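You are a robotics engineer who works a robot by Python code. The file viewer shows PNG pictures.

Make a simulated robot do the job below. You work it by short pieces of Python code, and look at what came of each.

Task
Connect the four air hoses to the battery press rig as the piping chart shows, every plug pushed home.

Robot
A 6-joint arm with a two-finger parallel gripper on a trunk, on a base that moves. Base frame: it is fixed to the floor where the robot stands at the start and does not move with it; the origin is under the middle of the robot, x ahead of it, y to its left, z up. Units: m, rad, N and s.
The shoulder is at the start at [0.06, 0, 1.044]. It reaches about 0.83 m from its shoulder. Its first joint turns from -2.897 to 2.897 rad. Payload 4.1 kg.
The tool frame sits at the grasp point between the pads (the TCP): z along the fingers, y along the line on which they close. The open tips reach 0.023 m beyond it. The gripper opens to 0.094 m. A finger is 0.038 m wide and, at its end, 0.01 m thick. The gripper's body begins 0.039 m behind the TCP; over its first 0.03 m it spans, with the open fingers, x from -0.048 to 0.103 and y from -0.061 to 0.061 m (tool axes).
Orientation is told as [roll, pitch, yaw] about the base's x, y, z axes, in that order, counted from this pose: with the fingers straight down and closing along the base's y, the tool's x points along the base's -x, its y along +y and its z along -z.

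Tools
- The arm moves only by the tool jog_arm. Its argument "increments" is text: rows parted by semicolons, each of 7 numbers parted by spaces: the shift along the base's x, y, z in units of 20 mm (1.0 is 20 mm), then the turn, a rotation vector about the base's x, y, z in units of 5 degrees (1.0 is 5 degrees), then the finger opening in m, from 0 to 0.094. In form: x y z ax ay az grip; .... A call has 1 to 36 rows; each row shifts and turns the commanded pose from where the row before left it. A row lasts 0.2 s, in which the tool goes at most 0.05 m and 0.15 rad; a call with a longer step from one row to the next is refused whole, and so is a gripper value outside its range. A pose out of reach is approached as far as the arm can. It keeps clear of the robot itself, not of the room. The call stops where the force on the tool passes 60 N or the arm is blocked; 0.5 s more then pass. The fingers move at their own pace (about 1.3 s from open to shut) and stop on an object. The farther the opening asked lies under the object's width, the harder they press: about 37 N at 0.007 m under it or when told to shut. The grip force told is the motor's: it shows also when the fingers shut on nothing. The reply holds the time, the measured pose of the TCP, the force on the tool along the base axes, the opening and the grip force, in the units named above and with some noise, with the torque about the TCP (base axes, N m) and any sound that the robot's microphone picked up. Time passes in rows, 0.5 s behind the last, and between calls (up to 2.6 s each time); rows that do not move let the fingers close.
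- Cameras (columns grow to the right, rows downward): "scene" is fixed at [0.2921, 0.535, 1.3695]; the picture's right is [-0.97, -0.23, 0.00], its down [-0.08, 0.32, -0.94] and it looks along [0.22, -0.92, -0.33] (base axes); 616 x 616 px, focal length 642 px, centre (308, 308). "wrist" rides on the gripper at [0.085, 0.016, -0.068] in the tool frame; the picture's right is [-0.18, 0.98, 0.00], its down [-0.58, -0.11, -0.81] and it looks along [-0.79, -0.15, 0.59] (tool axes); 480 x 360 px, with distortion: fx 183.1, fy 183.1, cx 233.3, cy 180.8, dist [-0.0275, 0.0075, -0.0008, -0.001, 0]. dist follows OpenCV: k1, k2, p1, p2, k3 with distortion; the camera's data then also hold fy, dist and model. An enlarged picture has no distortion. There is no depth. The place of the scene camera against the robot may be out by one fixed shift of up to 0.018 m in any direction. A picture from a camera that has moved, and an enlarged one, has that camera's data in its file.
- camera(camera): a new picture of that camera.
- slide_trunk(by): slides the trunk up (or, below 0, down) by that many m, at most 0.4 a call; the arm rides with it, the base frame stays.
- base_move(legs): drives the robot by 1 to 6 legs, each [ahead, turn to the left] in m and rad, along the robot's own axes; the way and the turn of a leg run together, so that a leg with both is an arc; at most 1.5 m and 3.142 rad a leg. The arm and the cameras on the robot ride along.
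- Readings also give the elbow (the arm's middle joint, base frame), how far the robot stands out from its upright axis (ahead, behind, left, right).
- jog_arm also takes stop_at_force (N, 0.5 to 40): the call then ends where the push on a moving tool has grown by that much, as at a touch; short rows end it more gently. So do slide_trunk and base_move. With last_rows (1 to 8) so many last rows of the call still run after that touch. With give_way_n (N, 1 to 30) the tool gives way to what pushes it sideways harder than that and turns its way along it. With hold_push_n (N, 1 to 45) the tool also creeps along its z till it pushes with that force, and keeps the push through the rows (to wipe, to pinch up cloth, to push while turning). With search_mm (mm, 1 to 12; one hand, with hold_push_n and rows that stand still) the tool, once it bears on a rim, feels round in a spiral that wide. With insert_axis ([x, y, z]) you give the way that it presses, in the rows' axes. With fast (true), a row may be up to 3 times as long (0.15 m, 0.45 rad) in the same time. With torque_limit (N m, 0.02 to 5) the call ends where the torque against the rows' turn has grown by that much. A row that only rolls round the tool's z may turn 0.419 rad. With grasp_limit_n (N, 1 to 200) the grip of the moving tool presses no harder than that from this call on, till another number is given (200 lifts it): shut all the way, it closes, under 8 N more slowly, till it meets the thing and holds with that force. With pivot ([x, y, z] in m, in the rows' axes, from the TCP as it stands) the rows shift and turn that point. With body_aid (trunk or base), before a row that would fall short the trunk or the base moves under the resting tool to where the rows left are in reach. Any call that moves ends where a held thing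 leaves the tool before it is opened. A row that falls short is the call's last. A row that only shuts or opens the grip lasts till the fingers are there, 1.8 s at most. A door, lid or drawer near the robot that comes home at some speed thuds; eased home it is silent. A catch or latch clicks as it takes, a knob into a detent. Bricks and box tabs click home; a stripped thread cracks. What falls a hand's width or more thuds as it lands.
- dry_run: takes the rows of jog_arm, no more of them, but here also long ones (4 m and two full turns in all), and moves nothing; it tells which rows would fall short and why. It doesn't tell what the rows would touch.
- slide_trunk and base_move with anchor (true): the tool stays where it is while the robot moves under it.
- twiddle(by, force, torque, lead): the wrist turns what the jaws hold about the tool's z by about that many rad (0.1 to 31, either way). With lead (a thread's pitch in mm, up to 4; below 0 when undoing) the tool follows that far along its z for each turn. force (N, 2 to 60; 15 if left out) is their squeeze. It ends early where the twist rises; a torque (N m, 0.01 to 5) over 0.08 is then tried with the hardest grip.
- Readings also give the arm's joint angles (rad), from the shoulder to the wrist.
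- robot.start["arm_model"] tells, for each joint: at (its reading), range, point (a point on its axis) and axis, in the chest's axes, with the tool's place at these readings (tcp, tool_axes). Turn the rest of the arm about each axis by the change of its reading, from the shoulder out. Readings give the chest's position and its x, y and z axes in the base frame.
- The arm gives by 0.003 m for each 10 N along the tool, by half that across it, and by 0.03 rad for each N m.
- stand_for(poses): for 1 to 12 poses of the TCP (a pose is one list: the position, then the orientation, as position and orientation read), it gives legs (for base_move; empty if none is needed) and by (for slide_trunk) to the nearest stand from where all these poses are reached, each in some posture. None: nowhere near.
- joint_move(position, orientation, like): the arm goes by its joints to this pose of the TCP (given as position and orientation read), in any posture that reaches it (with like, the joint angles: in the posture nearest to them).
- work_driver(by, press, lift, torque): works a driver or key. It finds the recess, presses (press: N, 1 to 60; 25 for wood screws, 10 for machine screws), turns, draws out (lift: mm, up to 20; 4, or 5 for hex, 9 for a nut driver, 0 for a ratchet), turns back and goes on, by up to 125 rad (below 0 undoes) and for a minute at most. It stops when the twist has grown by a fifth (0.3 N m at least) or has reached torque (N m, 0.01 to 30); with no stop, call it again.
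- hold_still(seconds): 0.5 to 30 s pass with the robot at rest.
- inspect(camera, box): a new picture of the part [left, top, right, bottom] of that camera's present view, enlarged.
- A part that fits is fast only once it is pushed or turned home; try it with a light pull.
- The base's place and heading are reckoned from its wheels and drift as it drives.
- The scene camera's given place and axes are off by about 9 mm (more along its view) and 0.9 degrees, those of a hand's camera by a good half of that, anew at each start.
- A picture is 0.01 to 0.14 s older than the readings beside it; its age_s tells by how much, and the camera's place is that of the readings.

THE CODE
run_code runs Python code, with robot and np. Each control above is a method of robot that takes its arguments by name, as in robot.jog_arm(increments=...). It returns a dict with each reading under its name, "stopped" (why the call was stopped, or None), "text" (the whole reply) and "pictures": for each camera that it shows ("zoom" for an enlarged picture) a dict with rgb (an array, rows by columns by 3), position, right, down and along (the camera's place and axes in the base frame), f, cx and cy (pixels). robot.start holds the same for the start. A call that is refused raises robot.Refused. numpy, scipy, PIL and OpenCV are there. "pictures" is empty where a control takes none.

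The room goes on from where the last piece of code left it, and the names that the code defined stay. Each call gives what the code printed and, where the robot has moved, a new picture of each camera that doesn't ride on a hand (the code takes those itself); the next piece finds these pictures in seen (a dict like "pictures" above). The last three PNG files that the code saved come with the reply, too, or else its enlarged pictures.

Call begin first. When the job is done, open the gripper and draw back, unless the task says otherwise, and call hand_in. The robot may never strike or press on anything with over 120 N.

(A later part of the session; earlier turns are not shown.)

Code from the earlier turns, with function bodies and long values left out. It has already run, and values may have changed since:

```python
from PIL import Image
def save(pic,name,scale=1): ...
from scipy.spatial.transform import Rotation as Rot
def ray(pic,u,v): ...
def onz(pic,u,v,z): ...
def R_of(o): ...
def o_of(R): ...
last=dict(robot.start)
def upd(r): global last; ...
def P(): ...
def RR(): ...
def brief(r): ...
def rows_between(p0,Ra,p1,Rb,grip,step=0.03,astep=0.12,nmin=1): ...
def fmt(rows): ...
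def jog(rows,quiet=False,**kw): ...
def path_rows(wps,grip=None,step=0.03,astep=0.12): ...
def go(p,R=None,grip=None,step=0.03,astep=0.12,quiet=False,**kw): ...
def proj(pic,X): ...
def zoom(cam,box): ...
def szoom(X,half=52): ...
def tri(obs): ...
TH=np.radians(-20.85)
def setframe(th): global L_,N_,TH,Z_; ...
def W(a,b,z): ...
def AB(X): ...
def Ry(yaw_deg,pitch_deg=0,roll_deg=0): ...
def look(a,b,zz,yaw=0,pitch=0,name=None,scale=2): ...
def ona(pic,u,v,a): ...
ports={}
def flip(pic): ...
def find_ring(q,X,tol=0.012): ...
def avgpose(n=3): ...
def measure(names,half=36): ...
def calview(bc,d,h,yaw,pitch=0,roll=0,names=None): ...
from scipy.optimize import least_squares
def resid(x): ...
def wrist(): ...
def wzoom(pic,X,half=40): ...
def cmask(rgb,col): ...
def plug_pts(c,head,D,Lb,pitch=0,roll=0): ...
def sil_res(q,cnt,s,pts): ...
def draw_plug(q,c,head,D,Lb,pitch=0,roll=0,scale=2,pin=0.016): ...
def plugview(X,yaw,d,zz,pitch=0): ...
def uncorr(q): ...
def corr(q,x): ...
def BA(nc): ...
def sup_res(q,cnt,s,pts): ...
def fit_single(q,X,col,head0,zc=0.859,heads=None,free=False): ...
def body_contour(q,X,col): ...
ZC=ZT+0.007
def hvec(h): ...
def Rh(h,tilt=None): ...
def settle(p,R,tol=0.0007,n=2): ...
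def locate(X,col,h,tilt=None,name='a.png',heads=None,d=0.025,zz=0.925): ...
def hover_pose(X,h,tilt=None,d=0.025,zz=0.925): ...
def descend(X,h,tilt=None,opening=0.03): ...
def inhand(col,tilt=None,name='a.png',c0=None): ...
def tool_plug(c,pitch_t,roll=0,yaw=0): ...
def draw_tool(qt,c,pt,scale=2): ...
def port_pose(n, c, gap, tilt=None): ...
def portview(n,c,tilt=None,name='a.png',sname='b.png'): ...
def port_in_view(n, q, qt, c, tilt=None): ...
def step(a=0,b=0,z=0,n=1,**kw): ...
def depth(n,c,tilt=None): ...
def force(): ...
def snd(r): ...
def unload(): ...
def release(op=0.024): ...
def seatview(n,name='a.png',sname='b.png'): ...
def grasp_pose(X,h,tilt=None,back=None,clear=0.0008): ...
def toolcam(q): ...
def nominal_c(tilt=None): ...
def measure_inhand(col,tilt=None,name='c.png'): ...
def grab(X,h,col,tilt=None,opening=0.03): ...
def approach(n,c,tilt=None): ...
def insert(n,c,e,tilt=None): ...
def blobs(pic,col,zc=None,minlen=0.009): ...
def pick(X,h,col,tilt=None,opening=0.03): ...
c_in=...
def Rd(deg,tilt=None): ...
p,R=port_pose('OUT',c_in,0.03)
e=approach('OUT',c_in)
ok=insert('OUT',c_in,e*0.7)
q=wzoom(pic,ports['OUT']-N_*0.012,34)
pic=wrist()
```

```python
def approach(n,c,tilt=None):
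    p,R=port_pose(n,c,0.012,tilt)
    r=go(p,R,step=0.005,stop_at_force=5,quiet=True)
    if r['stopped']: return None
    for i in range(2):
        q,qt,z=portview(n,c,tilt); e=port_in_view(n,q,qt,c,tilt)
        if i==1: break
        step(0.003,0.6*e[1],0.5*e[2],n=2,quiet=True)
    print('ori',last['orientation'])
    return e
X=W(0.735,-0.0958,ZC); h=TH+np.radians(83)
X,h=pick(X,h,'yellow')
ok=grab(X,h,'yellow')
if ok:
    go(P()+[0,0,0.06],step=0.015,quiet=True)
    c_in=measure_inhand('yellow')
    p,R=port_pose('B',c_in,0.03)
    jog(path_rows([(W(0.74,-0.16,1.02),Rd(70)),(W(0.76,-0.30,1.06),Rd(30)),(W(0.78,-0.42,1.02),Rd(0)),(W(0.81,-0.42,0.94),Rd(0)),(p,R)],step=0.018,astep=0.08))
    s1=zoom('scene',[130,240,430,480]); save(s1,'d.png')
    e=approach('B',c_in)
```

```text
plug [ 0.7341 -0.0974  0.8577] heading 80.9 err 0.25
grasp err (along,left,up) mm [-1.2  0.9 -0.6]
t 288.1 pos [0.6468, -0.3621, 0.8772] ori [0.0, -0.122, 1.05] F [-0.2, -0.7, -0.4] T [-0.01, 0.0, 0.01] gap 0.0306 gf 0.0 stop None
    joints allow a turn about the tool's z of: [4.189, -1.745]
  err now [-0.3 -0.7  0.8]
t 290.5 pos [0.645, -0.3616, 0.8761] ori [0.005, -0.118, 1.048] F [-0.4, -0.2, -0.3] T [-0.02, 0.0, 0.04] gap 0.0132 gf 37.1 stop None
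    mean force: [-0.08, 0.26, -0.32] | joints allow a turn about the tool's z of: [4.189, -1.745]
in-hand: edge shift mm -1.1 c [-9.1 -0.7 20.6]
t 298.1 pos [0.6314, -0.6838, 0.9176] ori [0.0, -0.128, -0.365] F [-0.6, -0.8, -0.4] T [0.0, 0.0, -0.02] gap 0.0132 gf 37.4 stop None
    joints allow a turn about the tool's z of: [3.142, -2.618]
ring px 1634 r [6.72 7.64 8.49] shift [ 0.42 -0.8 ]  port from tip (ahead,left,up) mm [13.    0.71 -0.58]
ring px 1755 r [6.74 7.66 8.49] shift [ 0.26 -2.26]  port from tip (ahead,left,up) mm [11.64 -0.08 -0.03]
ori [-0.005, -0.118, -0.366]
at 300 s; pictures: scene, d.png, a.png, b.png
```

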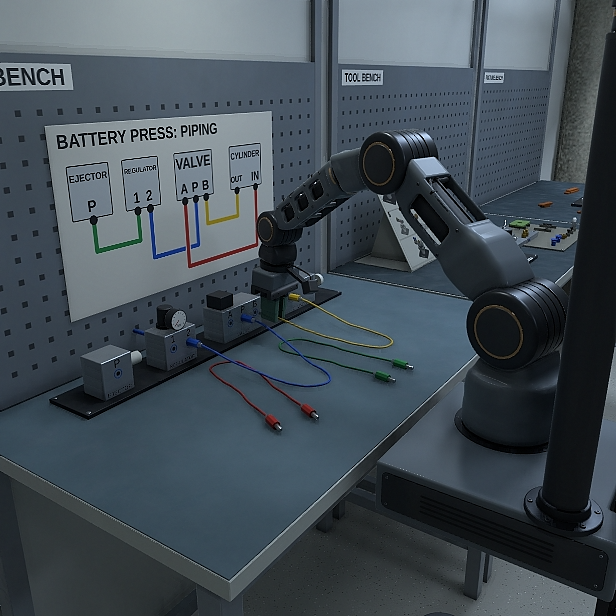

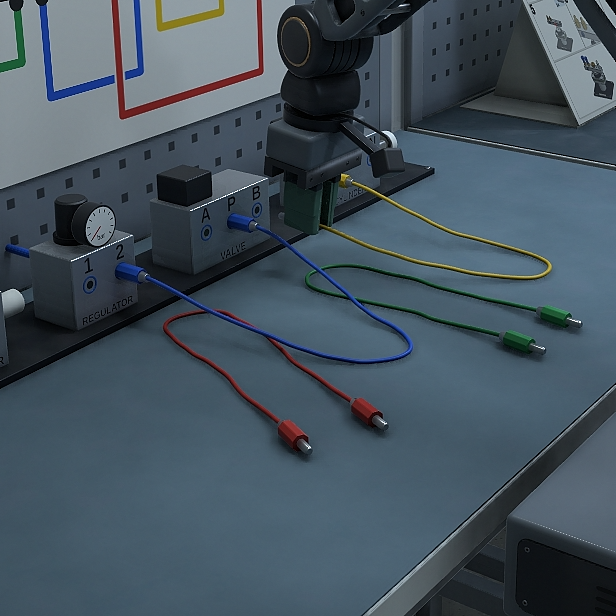

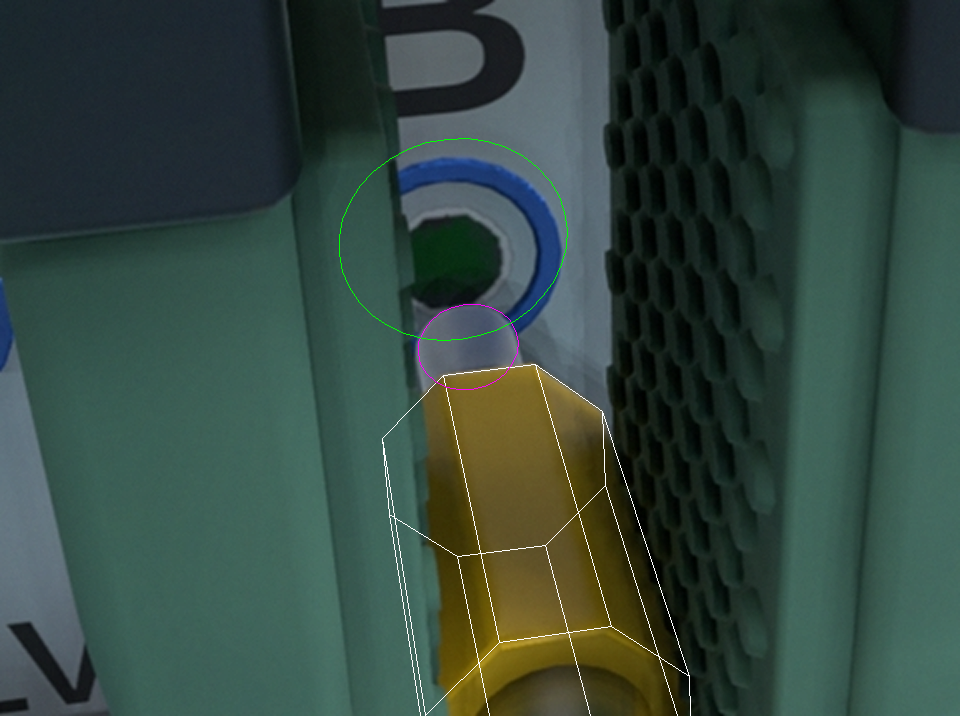

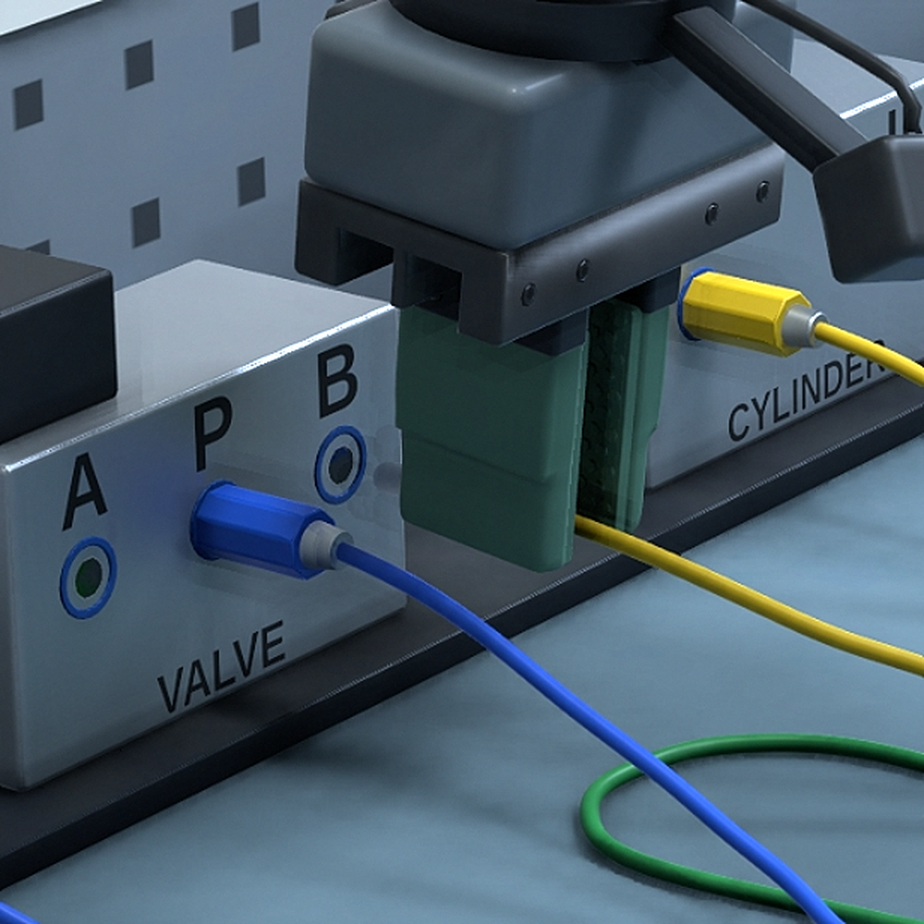

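```python
ok=insert('B',c_in,e*0.7); print(ok)
if ok:
    release()
    go(W(0.868,-0.47,0.99),Ry(75),grip=0.06,quiet=True)
    pic=wrist(); q=wzoom(pic,ports['B']-N_*0.012,34); save(q,'a.png',2)
    jog(path_rows([(W(0.68,-0.36,1.15),Ry(0,20))],grip=0.094),quiet=True)
    ov=wrist(); save(ov,'b.png',2); print(blobs(ov,'red')[0],blobs(ov,'green')[0])
else:
    q,qt,z=portview('B',c_in)
```

```text
tip in port (depth,left,up) mm [-7.4 -1.   0.1]  F(a,b,z) [0.6 0.2 0.1]
   tip in port (depth,left,up) mm [ 4.1  1.9 -1.5]  F(a,b,z) [-2.7 -0.6 -0.8]
   tip in port (depth,left,up) mm [ 4.8  0.3 -1.4]  F(a,b,z) [-4.  -1.   0.1]
   tip in port (depth,left,up) mm [ 7.9 -0.5 -0.2]  F(a,b,z) [-3.6 -0.7 -1.9]
   tip in port (depth,left,up) mm [ 9.8  0.7 -1.1]  F(a,b,z) [-3.8  0.3 -0.1]
   tip in port (depth,left,up) mm [10.1  0.7 -1.1]  F(a,b,z) [-5.7 -0.5  0.8]
   tip in port (depth,left,up) mm [10.3 -0.2 -0. ]  F(a,b,z) [-7.9  0.5  1. ]
   tip in port (depth,left,up) mm [10.3 -0.9 -1. ]  F(a,b,z) [-10.6   0.9   0.4]
   tip in port (depth,left,up) mm [10.6 -0.3 -2. ]  F(a,b,z) [-13.2   0.5   0.6]
   tip in port (depth,left,up) mm [11.6  0.4  0. ]  F(a,b,z) [-15.4   0.7  -0.5]
   >> ['heard: snap']
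   tip in port (depth,left,up) mm [15.2  0.4  0.2]  F(a,b,z) [-11.9   0.2   0.4]
   tip in port (depth,left,up) mm [15.3  0.4 -1.6]  F(a,b,z) [-13.3   0.3   1. ]
   tip in port (depth,left,up) mm [15.3  0.5 -1.6]  F(a,b,z) [-17.8   1.4  -0.3]
   tip in port (depth,left,up) mm [15.3  0.5 -1.7]  F(a,b,z) [-21.7   2.1   0.1]
   tip in port (depth,left,up) mm [15.3  0.5 -1.7]  F(a,b,z) [-23.6   0.7   0.4]
pull test
   tip in port (depth,left,up) mm [15.3  0.5 -1.5]  F(a,b,z) [ 7.1 -1.8 -3.5]
True
unloaded [-0.2 -0.2 -0. ]
t 332.3 pos [0.6489, -0.6909, 0.9778] ori [-0.002, -0.122, -0.367] F [0.9, -0.1, 0.4] T [-0.01, 0.0, 0.03] gap 0.0236 gf 0.0 stop None
    joints allow a turn about the tool's z of: [3.142, -2.618]
[(array([ 0.6273, -0.1199]), 149.7, 453), (array([ 0.6005, -0.1819]), 154.2, 425)] [(array([ 0.5624, -0.3657]), 172.6, 315), (array([ 0.5592, -0.4329]), 176.4, 346)]
at 338 s; pictures: scene, a.png, b.png
```

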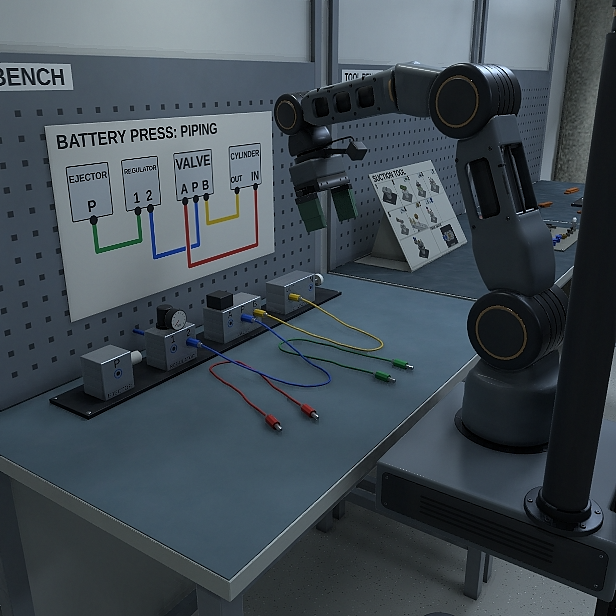

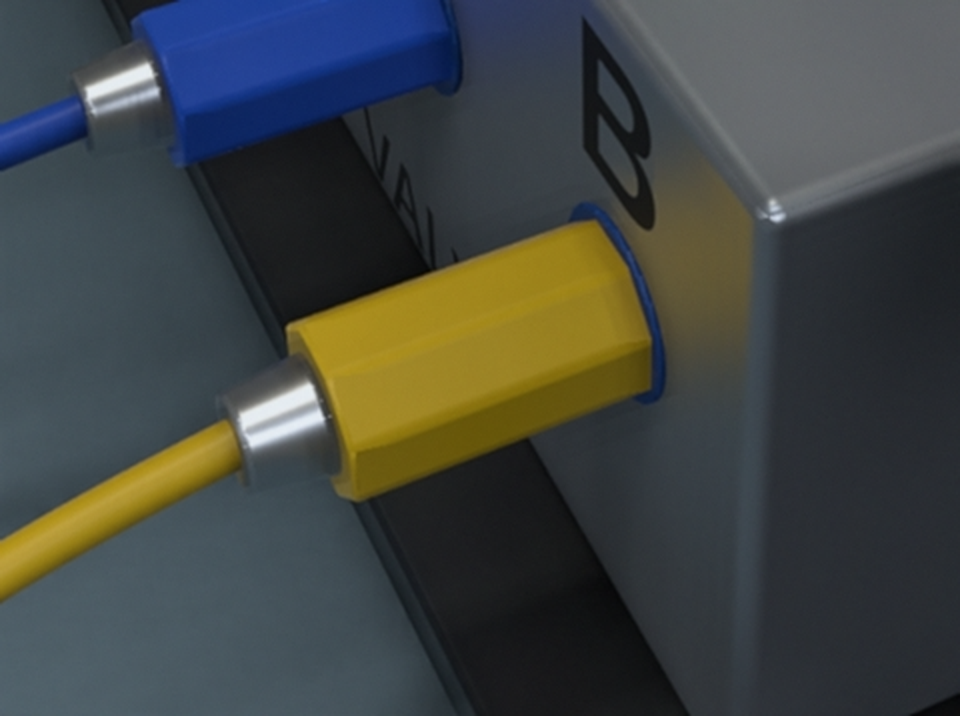

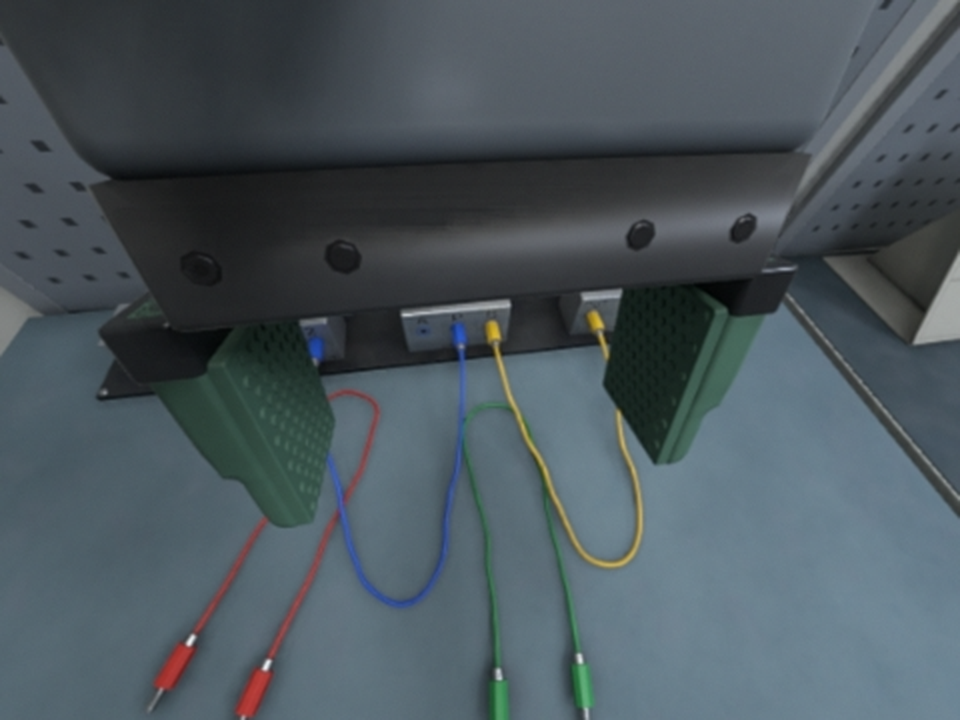

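```python
print(AB(last['chest position']),last['robot x, y, heading'])
r=upd(robot.base_move(legs=[[-0.07,0],[0,0.45],[-0.115,0],[0,-0.45],[0.15,0]])); brief(r)
print(AB(r['chest position']),r['robot x, y, heading'],TH, r['chest axes'])
z=zoom('scene',[340,320,560,540]); save(z,'c.png')
```

```text
[ 0.2471 -0.2814  1.0431] [0.134, -0.3528, -0.358]
t 343.3 pos [0.4657, -0.6181, 1.1491] ori [-0.01, 0.35, -0.37] F [0.9, 0.2, -0.2] T [0.0, 0.0, 0.01] gap 0.0938 gf 0.2 stop None
[ 0.223  -0.3325  1.0453] [0.0906, -0.3908, -0.367] -0.3639011490408177 [[0.9339, -0.3575, -0.0004], [0.3575, 0.9339, 0.0], [0.0004, -0.0001, 1.0]]
at 343 s; pictures: scene, c.png
```

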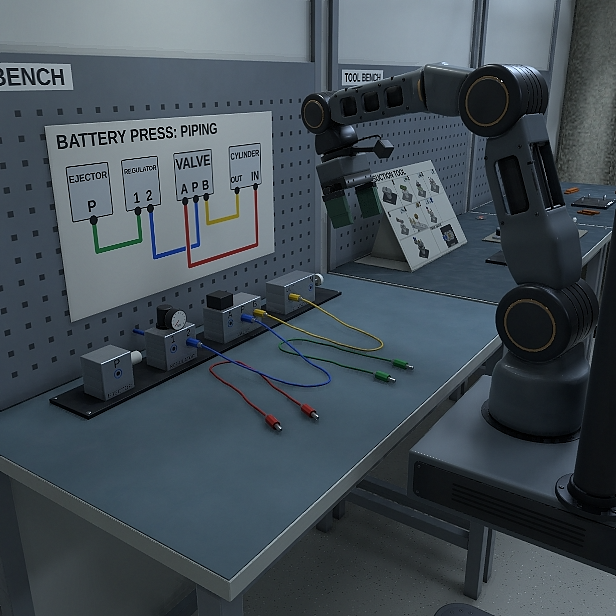

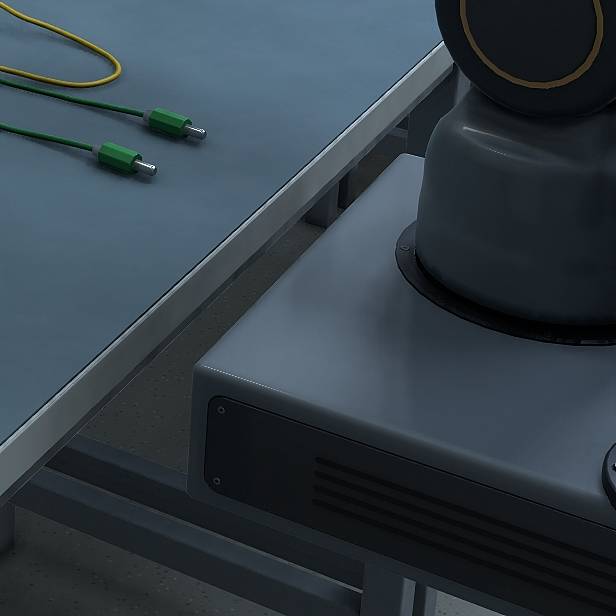

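```python
r=upd(robot.base_move(legs=[[0.022,0]])); brief(r); print(AB(r['chest position']))
def remeasure(plan):
    ob=[]
    for (a,b,zz,yaw),ns in plan:
        go(W(a,b,zz),Ry(yaw),grip=0.094,quiet=True); jog([[0,0,0,0,0,0,0.094]],quiet=True)
        pic=wrist()
        for n in ns:
            q=wzoom(pic,ports[n],36); f=find_ring(q,ports[n])
            if f is not None: ob.append((n,q,f[0],f[1]))
    c=np.mean([ports[n] for n in ports],0)
    def T(x,X): return c+Rot.from_rotvec([0,0,x[3]]).apply(X-c)+x[:3]
    def f(x):
        r=[]
        for n,q,u,v in ob:
            X=T(x,ports[n]); r+=list((proj(q,X)[0]-[u,v])/q['f']*((X-q['position'])@q['along'])*1e3)
        return np.r_[r,x[2]*1e3*2]
    s=least_squares(f,np.zeros(4),x_scale=0.001,loss='soft_l1')
    print([o[0] for o in ob],'shift',AB(s.x[:3])*1e3,'deg',np.degrees(s.x[3]),'res',s.fun.round(1))
    for n in ports: ports[n]=T(s.x,ports[n])
    setframe(TH+s.x[3])
remeasure([((0.79,-0.627,0.99,0),['IN']),((0.81,-0.55,0.99,-40),['IN']),((0.80,-0.336,0.99,0),['A']),((0.81,-0.26,0.99,-40),['A']),((0.79,-0.176,0.99,0),['R1']),((0.80,-0.11,0.99,35),['E']),((0.79,-0.05,0.99,0),['E'])])
print({n:AB(ports[n]).round(4).tolist() for n in ports},np.degrees(TH))
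```

```text
t 344.3 pos [0.4869, -0.6264, 1.1485] ori [-0.01, 0.35, -0.37] F [-0.2, 0.3, 0.3] T [0.02, -0.02, -0.05] gap 0.0938 gf 0.0 stop None
[ 0.2451 -0.3329  1.0435]
['IN', 'IN', 'A', 'A', 'R1', 'E', 'E'] shift [-0.322  -4.7272  0.4096] deg -0.5230642941506405 res [-0.4  1.3 -0.7  1.4  0.2 -0.  -0.6 -1.1 -0.4 -0.5  0.7  1.   1.1  0.7  0.8]
{'A': [0.9055, -0.3327, 0.8989], 'P': [0.9052, -0.3727, 0.8991], 'B': [0.9054, -0.4127, 0.8989], 'IN': [0.9046, -0.6232, 0.8995], 'OUT': [0.9052, -0.5401, 0.8993], 'R1': [0.9054, -0.1726, 0.899], 'R2': [0.9061, -0.2127, 0.8987], 'E': [0.9055, -0.0432, 0.8987]} -21.37306429415064
at 359 s; pictures: scene, 621_zoom.png, 625_zoom.png, 629_zoom.png
```

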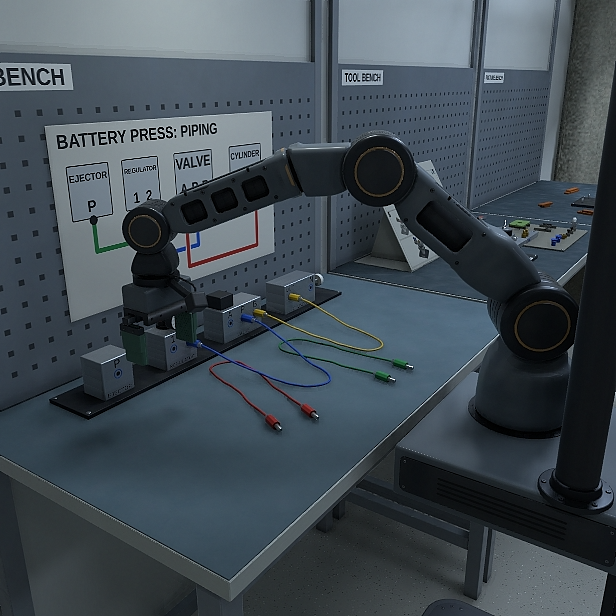

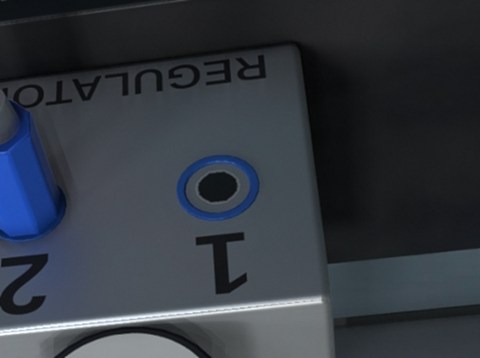

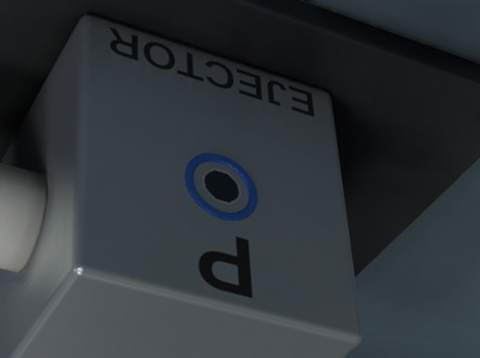

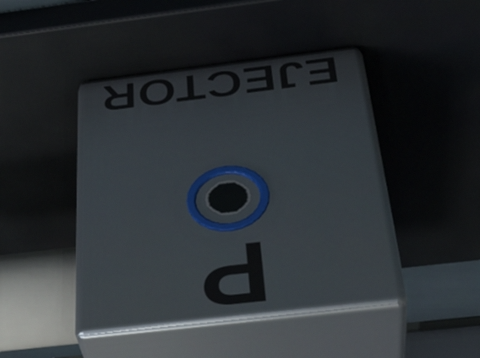

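```python
X=W(0.629,-0.118,ZC); h=TH+np.radians(151)
rows=path_rows([(W(0.70,-0.10,1.02),Ry(75)),(W(0.66,-0.13,0.98),Rh(h)),hover_pose(X,h)],grip=0.05)
print(robot.dry_run(increments=fmt(rows))['text'])
jog(rows,quiet=True)
X,h=pick(X,h,'red')
ok=grab(X,h,'red')
if ok:
    go(P()+[0,0,0.04],step=0.015,quiet=True)
    c_in=measure_inhand('red')
```

```text
every row is in reach
plug [ 0.6327 -0.1163  0.8577] heading 154.3 err 0.32
grasp err (along,left,up) mm [-0.3  0.5  0.6]
t 368.9 pos [0.5551, -0.3471, 0.876] ori [-0.004, -0.127, 2.316] F [0.0, -0.1, -0.1] T [0.01, 0.02, 0.03] gap 0.0297 gf 0.0 stop None
    joints allow a turn about the tool's z of: [5.236, -0.698]
t 370.1 pos [0.5551, -0.3471, 0.8758] ori [-0.004, -0.127, 2.316] F [-0.2, 0.0, 0.2] T [-0.01, 0.01, 0.02] gap 0.0129 gf 37.7 stop None
    mean force: [0.21, 0.24, -0.11] | joints allow a turn about the tool's z of: [5.236, -0.698]
in-hand: edge shift mm 0.1 c [-9.6 -0.7 20.2]
at 371 s; pictures: scene, a.png, c.png
```

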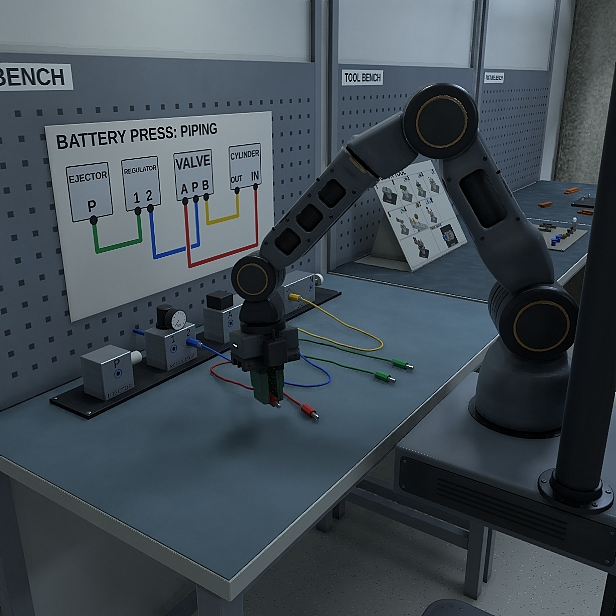

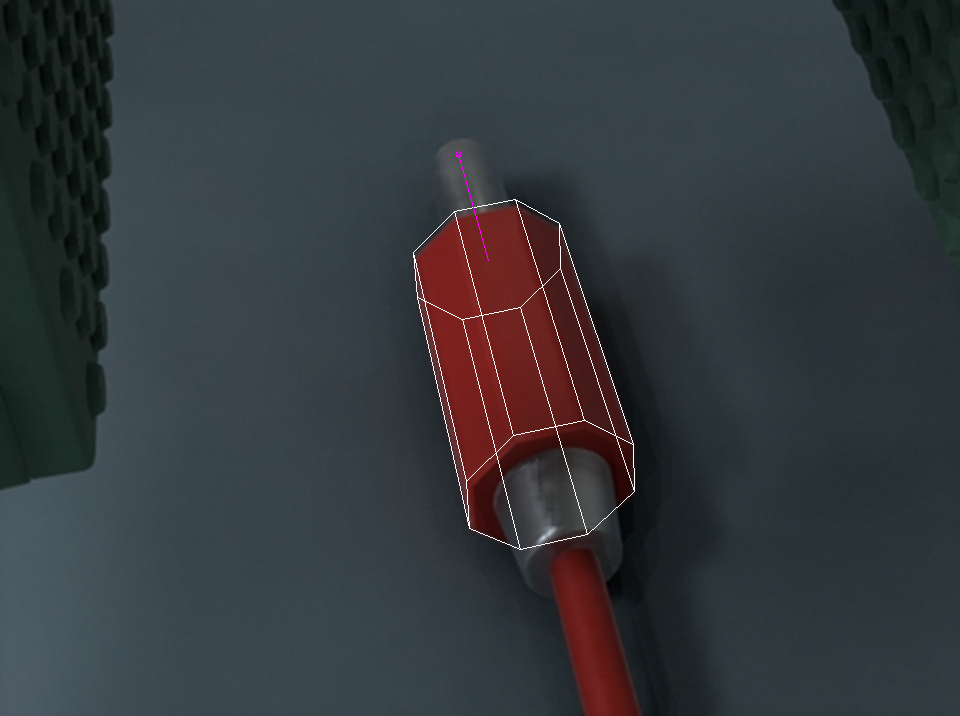

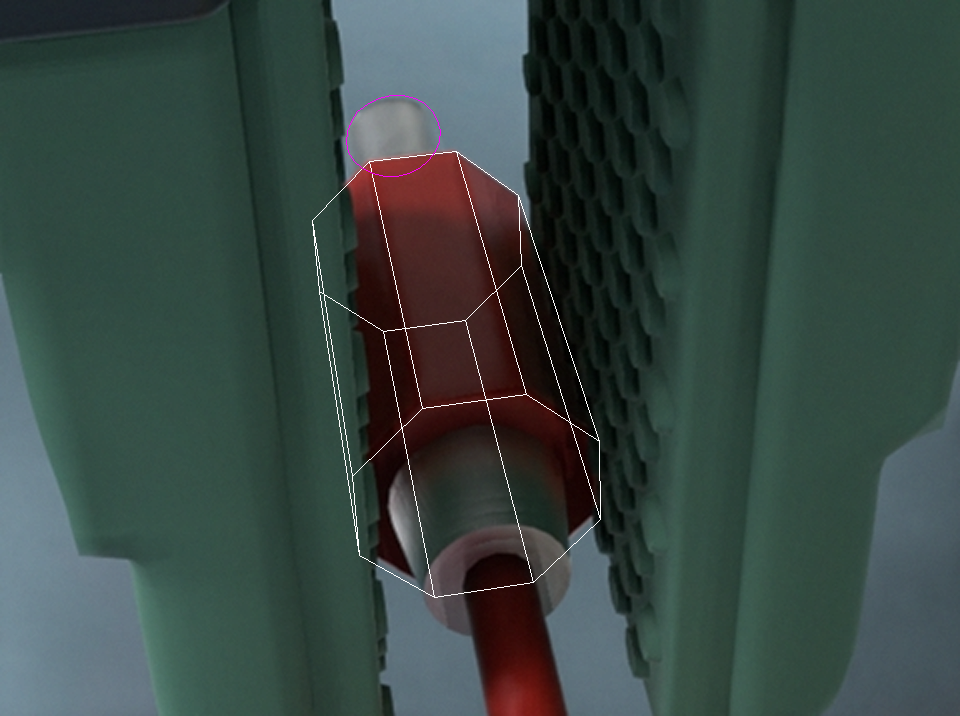

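```python
rows=path_rows([(W(0.62,0.0,0.92),Rd(125)),(W(0.65,0.13,0.93),Rd(100)),(W(0.62,0.13,1.12),Rd(90))],step=0.015,astep=0.08)
print(robot.dry_run(increments=fmt(rows[:36]))['text'],len(rows))
r=jog(rows)
s1=zoom('scene',[100,220,420,520]); save(s1,'a.png')
```

```text
every row is in reach 31
t 377.7 pos [0.6254, -0.1054, 1.1204] ori [0.002, -0.118, 1.201] F [0.0, 0.4, -0.2] T [0.0, -0.01, 0.0] gap 0.0129 gf 36.8 stop None
    joints allow a turn about the tool's z of: [3.491, -2.269]
at 378 s; pictures: scene, a.png
```

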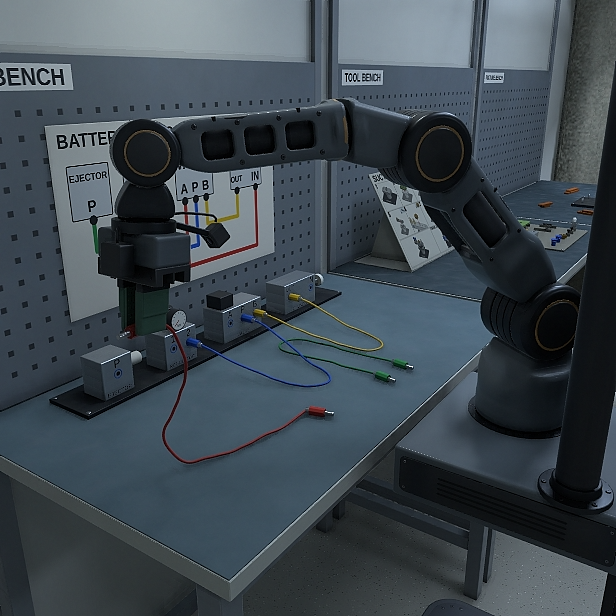

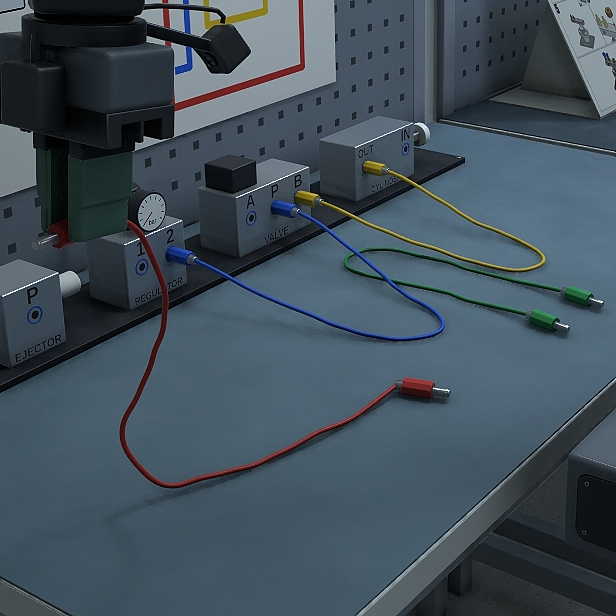

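```python
p,R=port_pose('A',c_in,0.03)
jog(path_rows([(W(0.68,0.0,1.13),Rd(55)),(W(0.76,-0.2,1.12),Rd(10)),(W(0.79,-0.333,1.05),Rd(0)),(W(0.82,-0.333,0.95),Rd(0)),(p,R)],step=0.018,astep=0.08))
s1=zoom('scene',[130,240,430,480]); save(s1,'d.png')
e=approach('A',c_in)
```

```text
t 386.2 pos [0.6579, -0.6135, 0.9162] ori [-0.001, -0.122, -0.373] F [0.3, -0.2, -0.4] T [0.02, -0.01, 0.0] gap 0.0129 gf 36.6 stop None
    joints allow a turn about the tool's z of: [2.967, -2.967]
ring px 1515 r [6.73 7.65 8.48] shift [-0.22  0.21]  port from tip (ahead,left,up) mm [13.19  1.36 -0.74]
ring px 1533 r [6.75 7.66 8.48] shift [ 0.75 -0.07]  port from tip (ahead,left,up) mm [10.24  0.97 -1.2 ]
ori [-0.001, -0.122, -0.373]
at 388 s; pictures: scene, d.png, a.png, b.png
```

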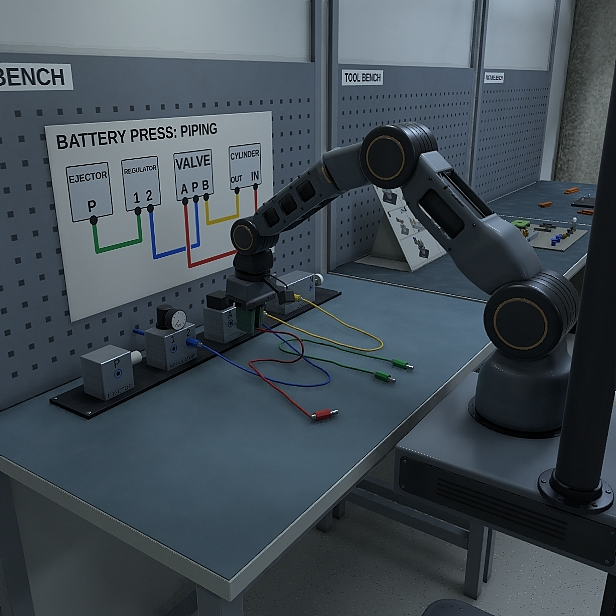

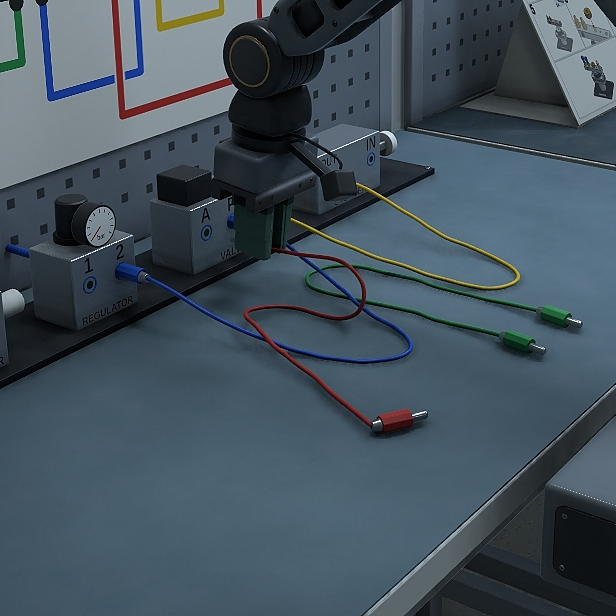

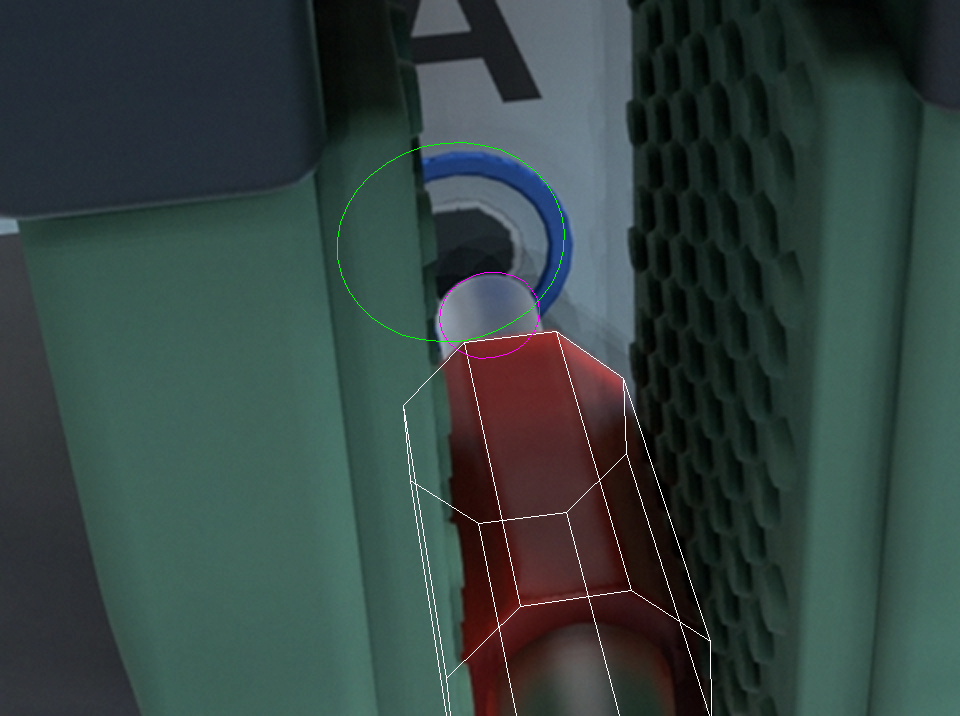

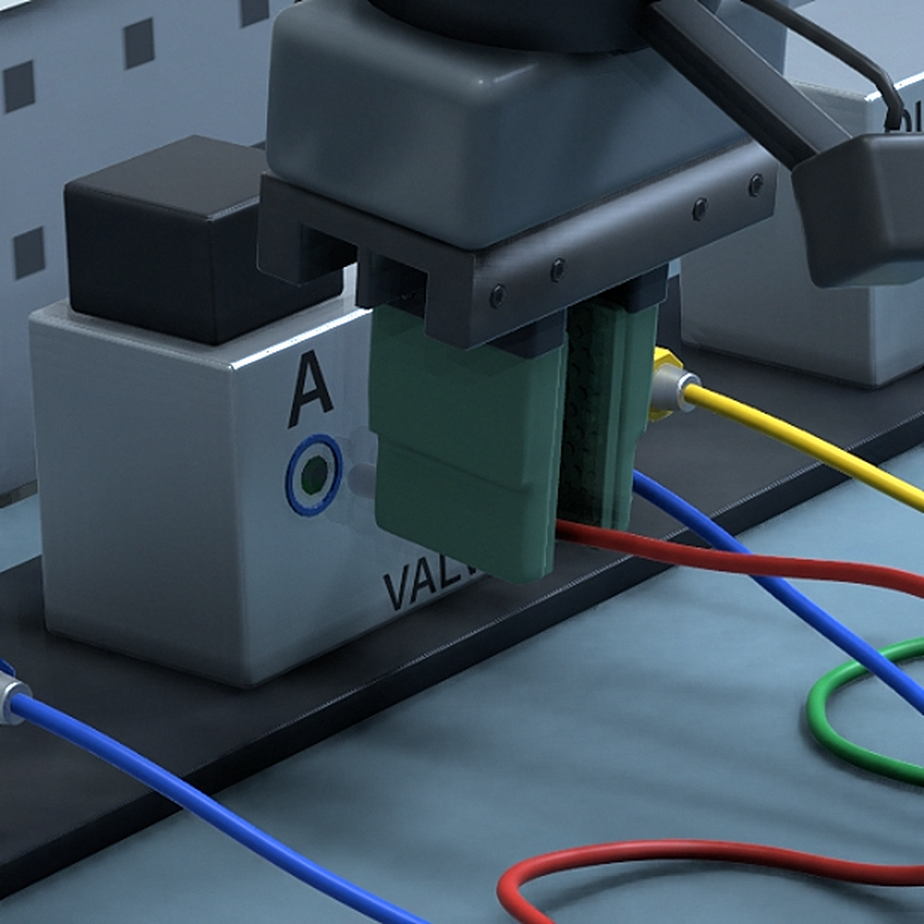

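```python
ok=insert('A',c_in,e); print(ok)
if ok:
    release()
    go(W(0.868,-0.28,1.0),Ry(-80),grip=0.06,quiet=True)
    pic=wrist(); q=wzoom(pic,ports['A']-N_*0.012,34); save(q,'b.png',2)
    jog(path_rows([(W(0.70,-0.18,1.03),Ry(-90)),(W(0.60,-0.17,0.98),Ry(-100))],grip=0.094),quiet=True)
    pic=wrist(); save(pic,'a.png',2); print(blobs(pic,'red')[0],blobs(pic,'green')[0])
else:
    q,qt,z=portview('A',c_in)
```

```text
tip in port (depth,left,up) mm [-9.1  0.7 -0.1]  F(a,b,z) [ 0.5  0.4 -0.7]
   tip in port (depth,left,up) mm [ 5.4 -0.1 -1.4]  F(a,b,z) [-4.7  0.6  0.4]
   tip in port (depth,left,up) mm [ 7.2  0.1 -1.8]  F(a,b,z) [-4.   0.6  0. ]
   tip in port (depth,left,up) mm [ 7.4 -0.1 -0.7]  F(a,b,z) [-4.  -0.4  0.9]
   tip in port (depth,left,up) mm [ 9.3  0.1 -0.9]  F(a,b,z) [-6.3 -0.3  0.4]
   tip in port (depth,left,up) mm [ 9.6  0.2 -1. ]  F(a,b,z) [-8.6 -0.4 -1. ]
   tip in port (depth,left,up) mm [10.7  0.8 -1.2]  F(a,b,z) [-10.4   0.9   0.8]
   tip in port (depth,left,up) mm [10.9  0.3  0.2]  F(a,b,z) [-13.2   0.5   1.6]
   tip in port (depth,left,up) mm [12.4  0.  -0.9]  F(a,b,z) [-15.7   0.8   2.2]
   >> ['heard: snap']
   tip in port (depth,left,up) mm [14.   1.1 -1.4]  F(a,b,z) [-11.8   0.4  -0.7]
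   tip in port (depth,left,up) mm [16.   0.7 -0.4]  F(a,b,z) [-13.6  -0.6   0.7]
   tip in port (depth,left,up) mm [16.   0.7 -0.4]  F(a,b,z) [-15.1  -1.3  -0.4]
   tip in port (depth,left,up) mm [16.   0.7 -0.4]  F(a,b,z) [-20.4   1.   -0.2]
   tip in port (depth,left,up) mm [16.1  0.6 -0.3]  F(a,b,z) [-26.   -0.5   2.4]
pull test
   tip in port (depth,left,up) mm [16.1  0.6 -0.2]  F(a,b,z) [ 3.6 -0.3 -3. ]
True
unloaded [ 0.1 -0.2 -0.2]
t 416.5 pos [0.6752, -0.6208, 0.9768] ori [0.001, -0.125, -0.371] F [-0.5, -0.2, -0.6] T [-0.01, -0.01, 0.0] gap 0.0234 gf 0.1 stop None
    joints allow a turn about the tool's z of: [2.967, -2.967]
[(array([ 0.8887, -0.4117]), 32.0, 578), (array([ 0.8561, -0.4367]), 30.3, 280), (array([ 0.5764, -0.1824]), 59.7, 386)] [(array([ 0.5658, -0.361 ]), 178.6, 418), (array([ 0.5636, -0.4293]), 15.8, 459)]
at 422 s; pictures: scene, b.png, a.png
```

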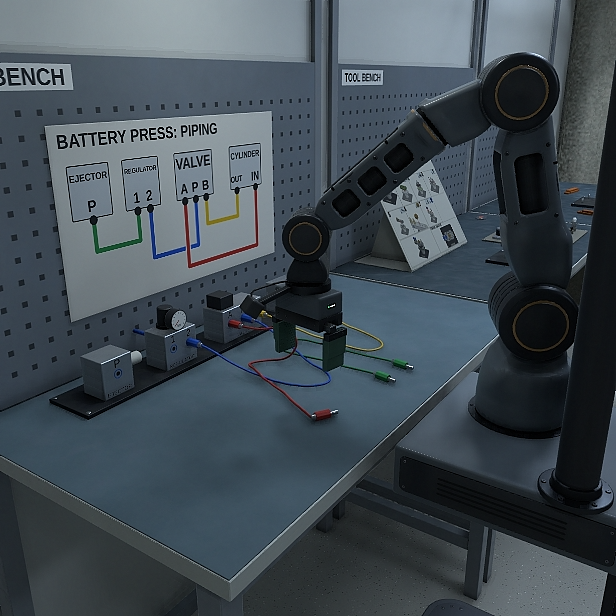

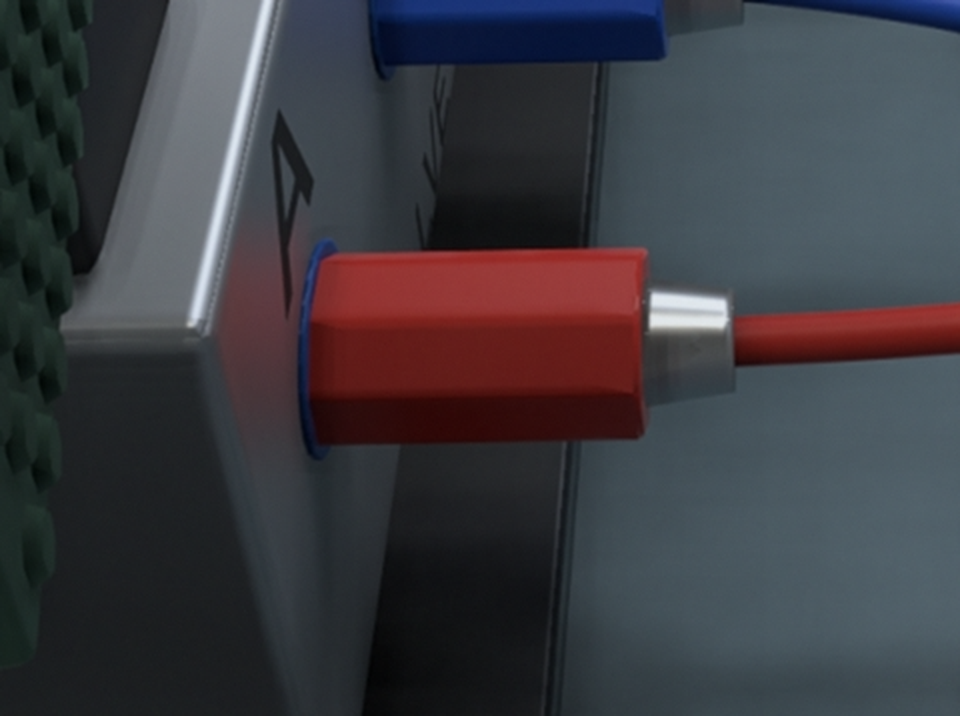

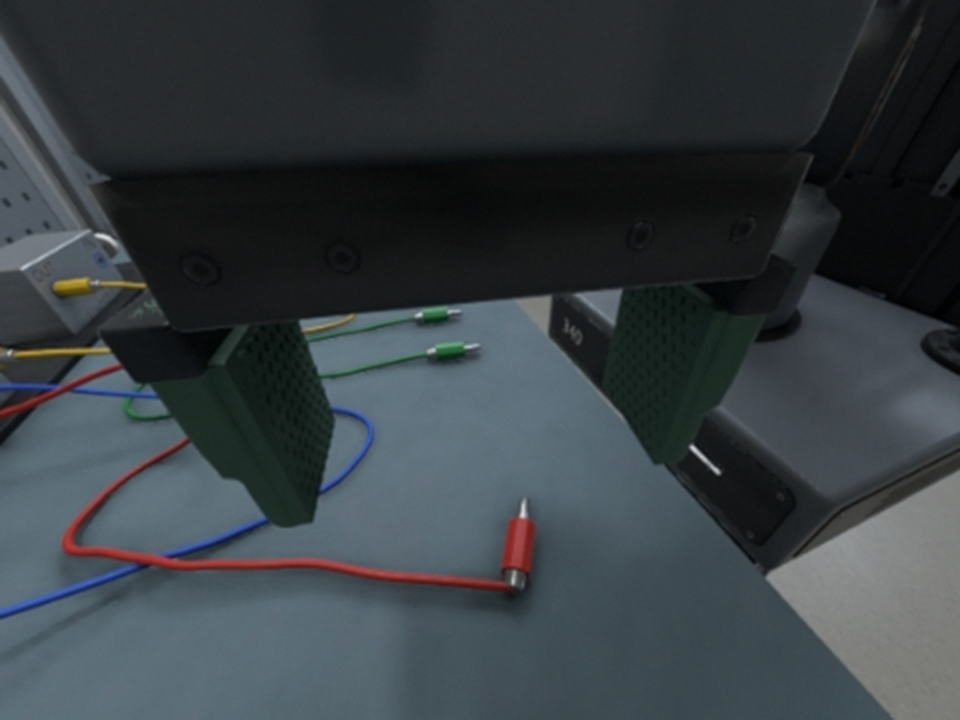

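```python
X=W(0.5764,-0.1824,ZC); h=TH+np.radians(-118)
X,h=pick(X,h,'red',tilt=0)
pic=wrist(); top=blobs(pic,'red')[1]
crop=top[int((0.92-0.72)*1000):int((0.92-0.48)*1000),int((0.22+0.06)*1000):int((0.22+0.42)*1000)]
Image.fromarray(crop).resize((crop.shape[1]*3,crop.shape[0]*3),Image.LANCZOS).save('b.png')
```

```text
plug [ 0.5785 -0.181   0.8577] heading -121.2 err 0.19
at 424 s; pictures: scene, a.png, b.png
```

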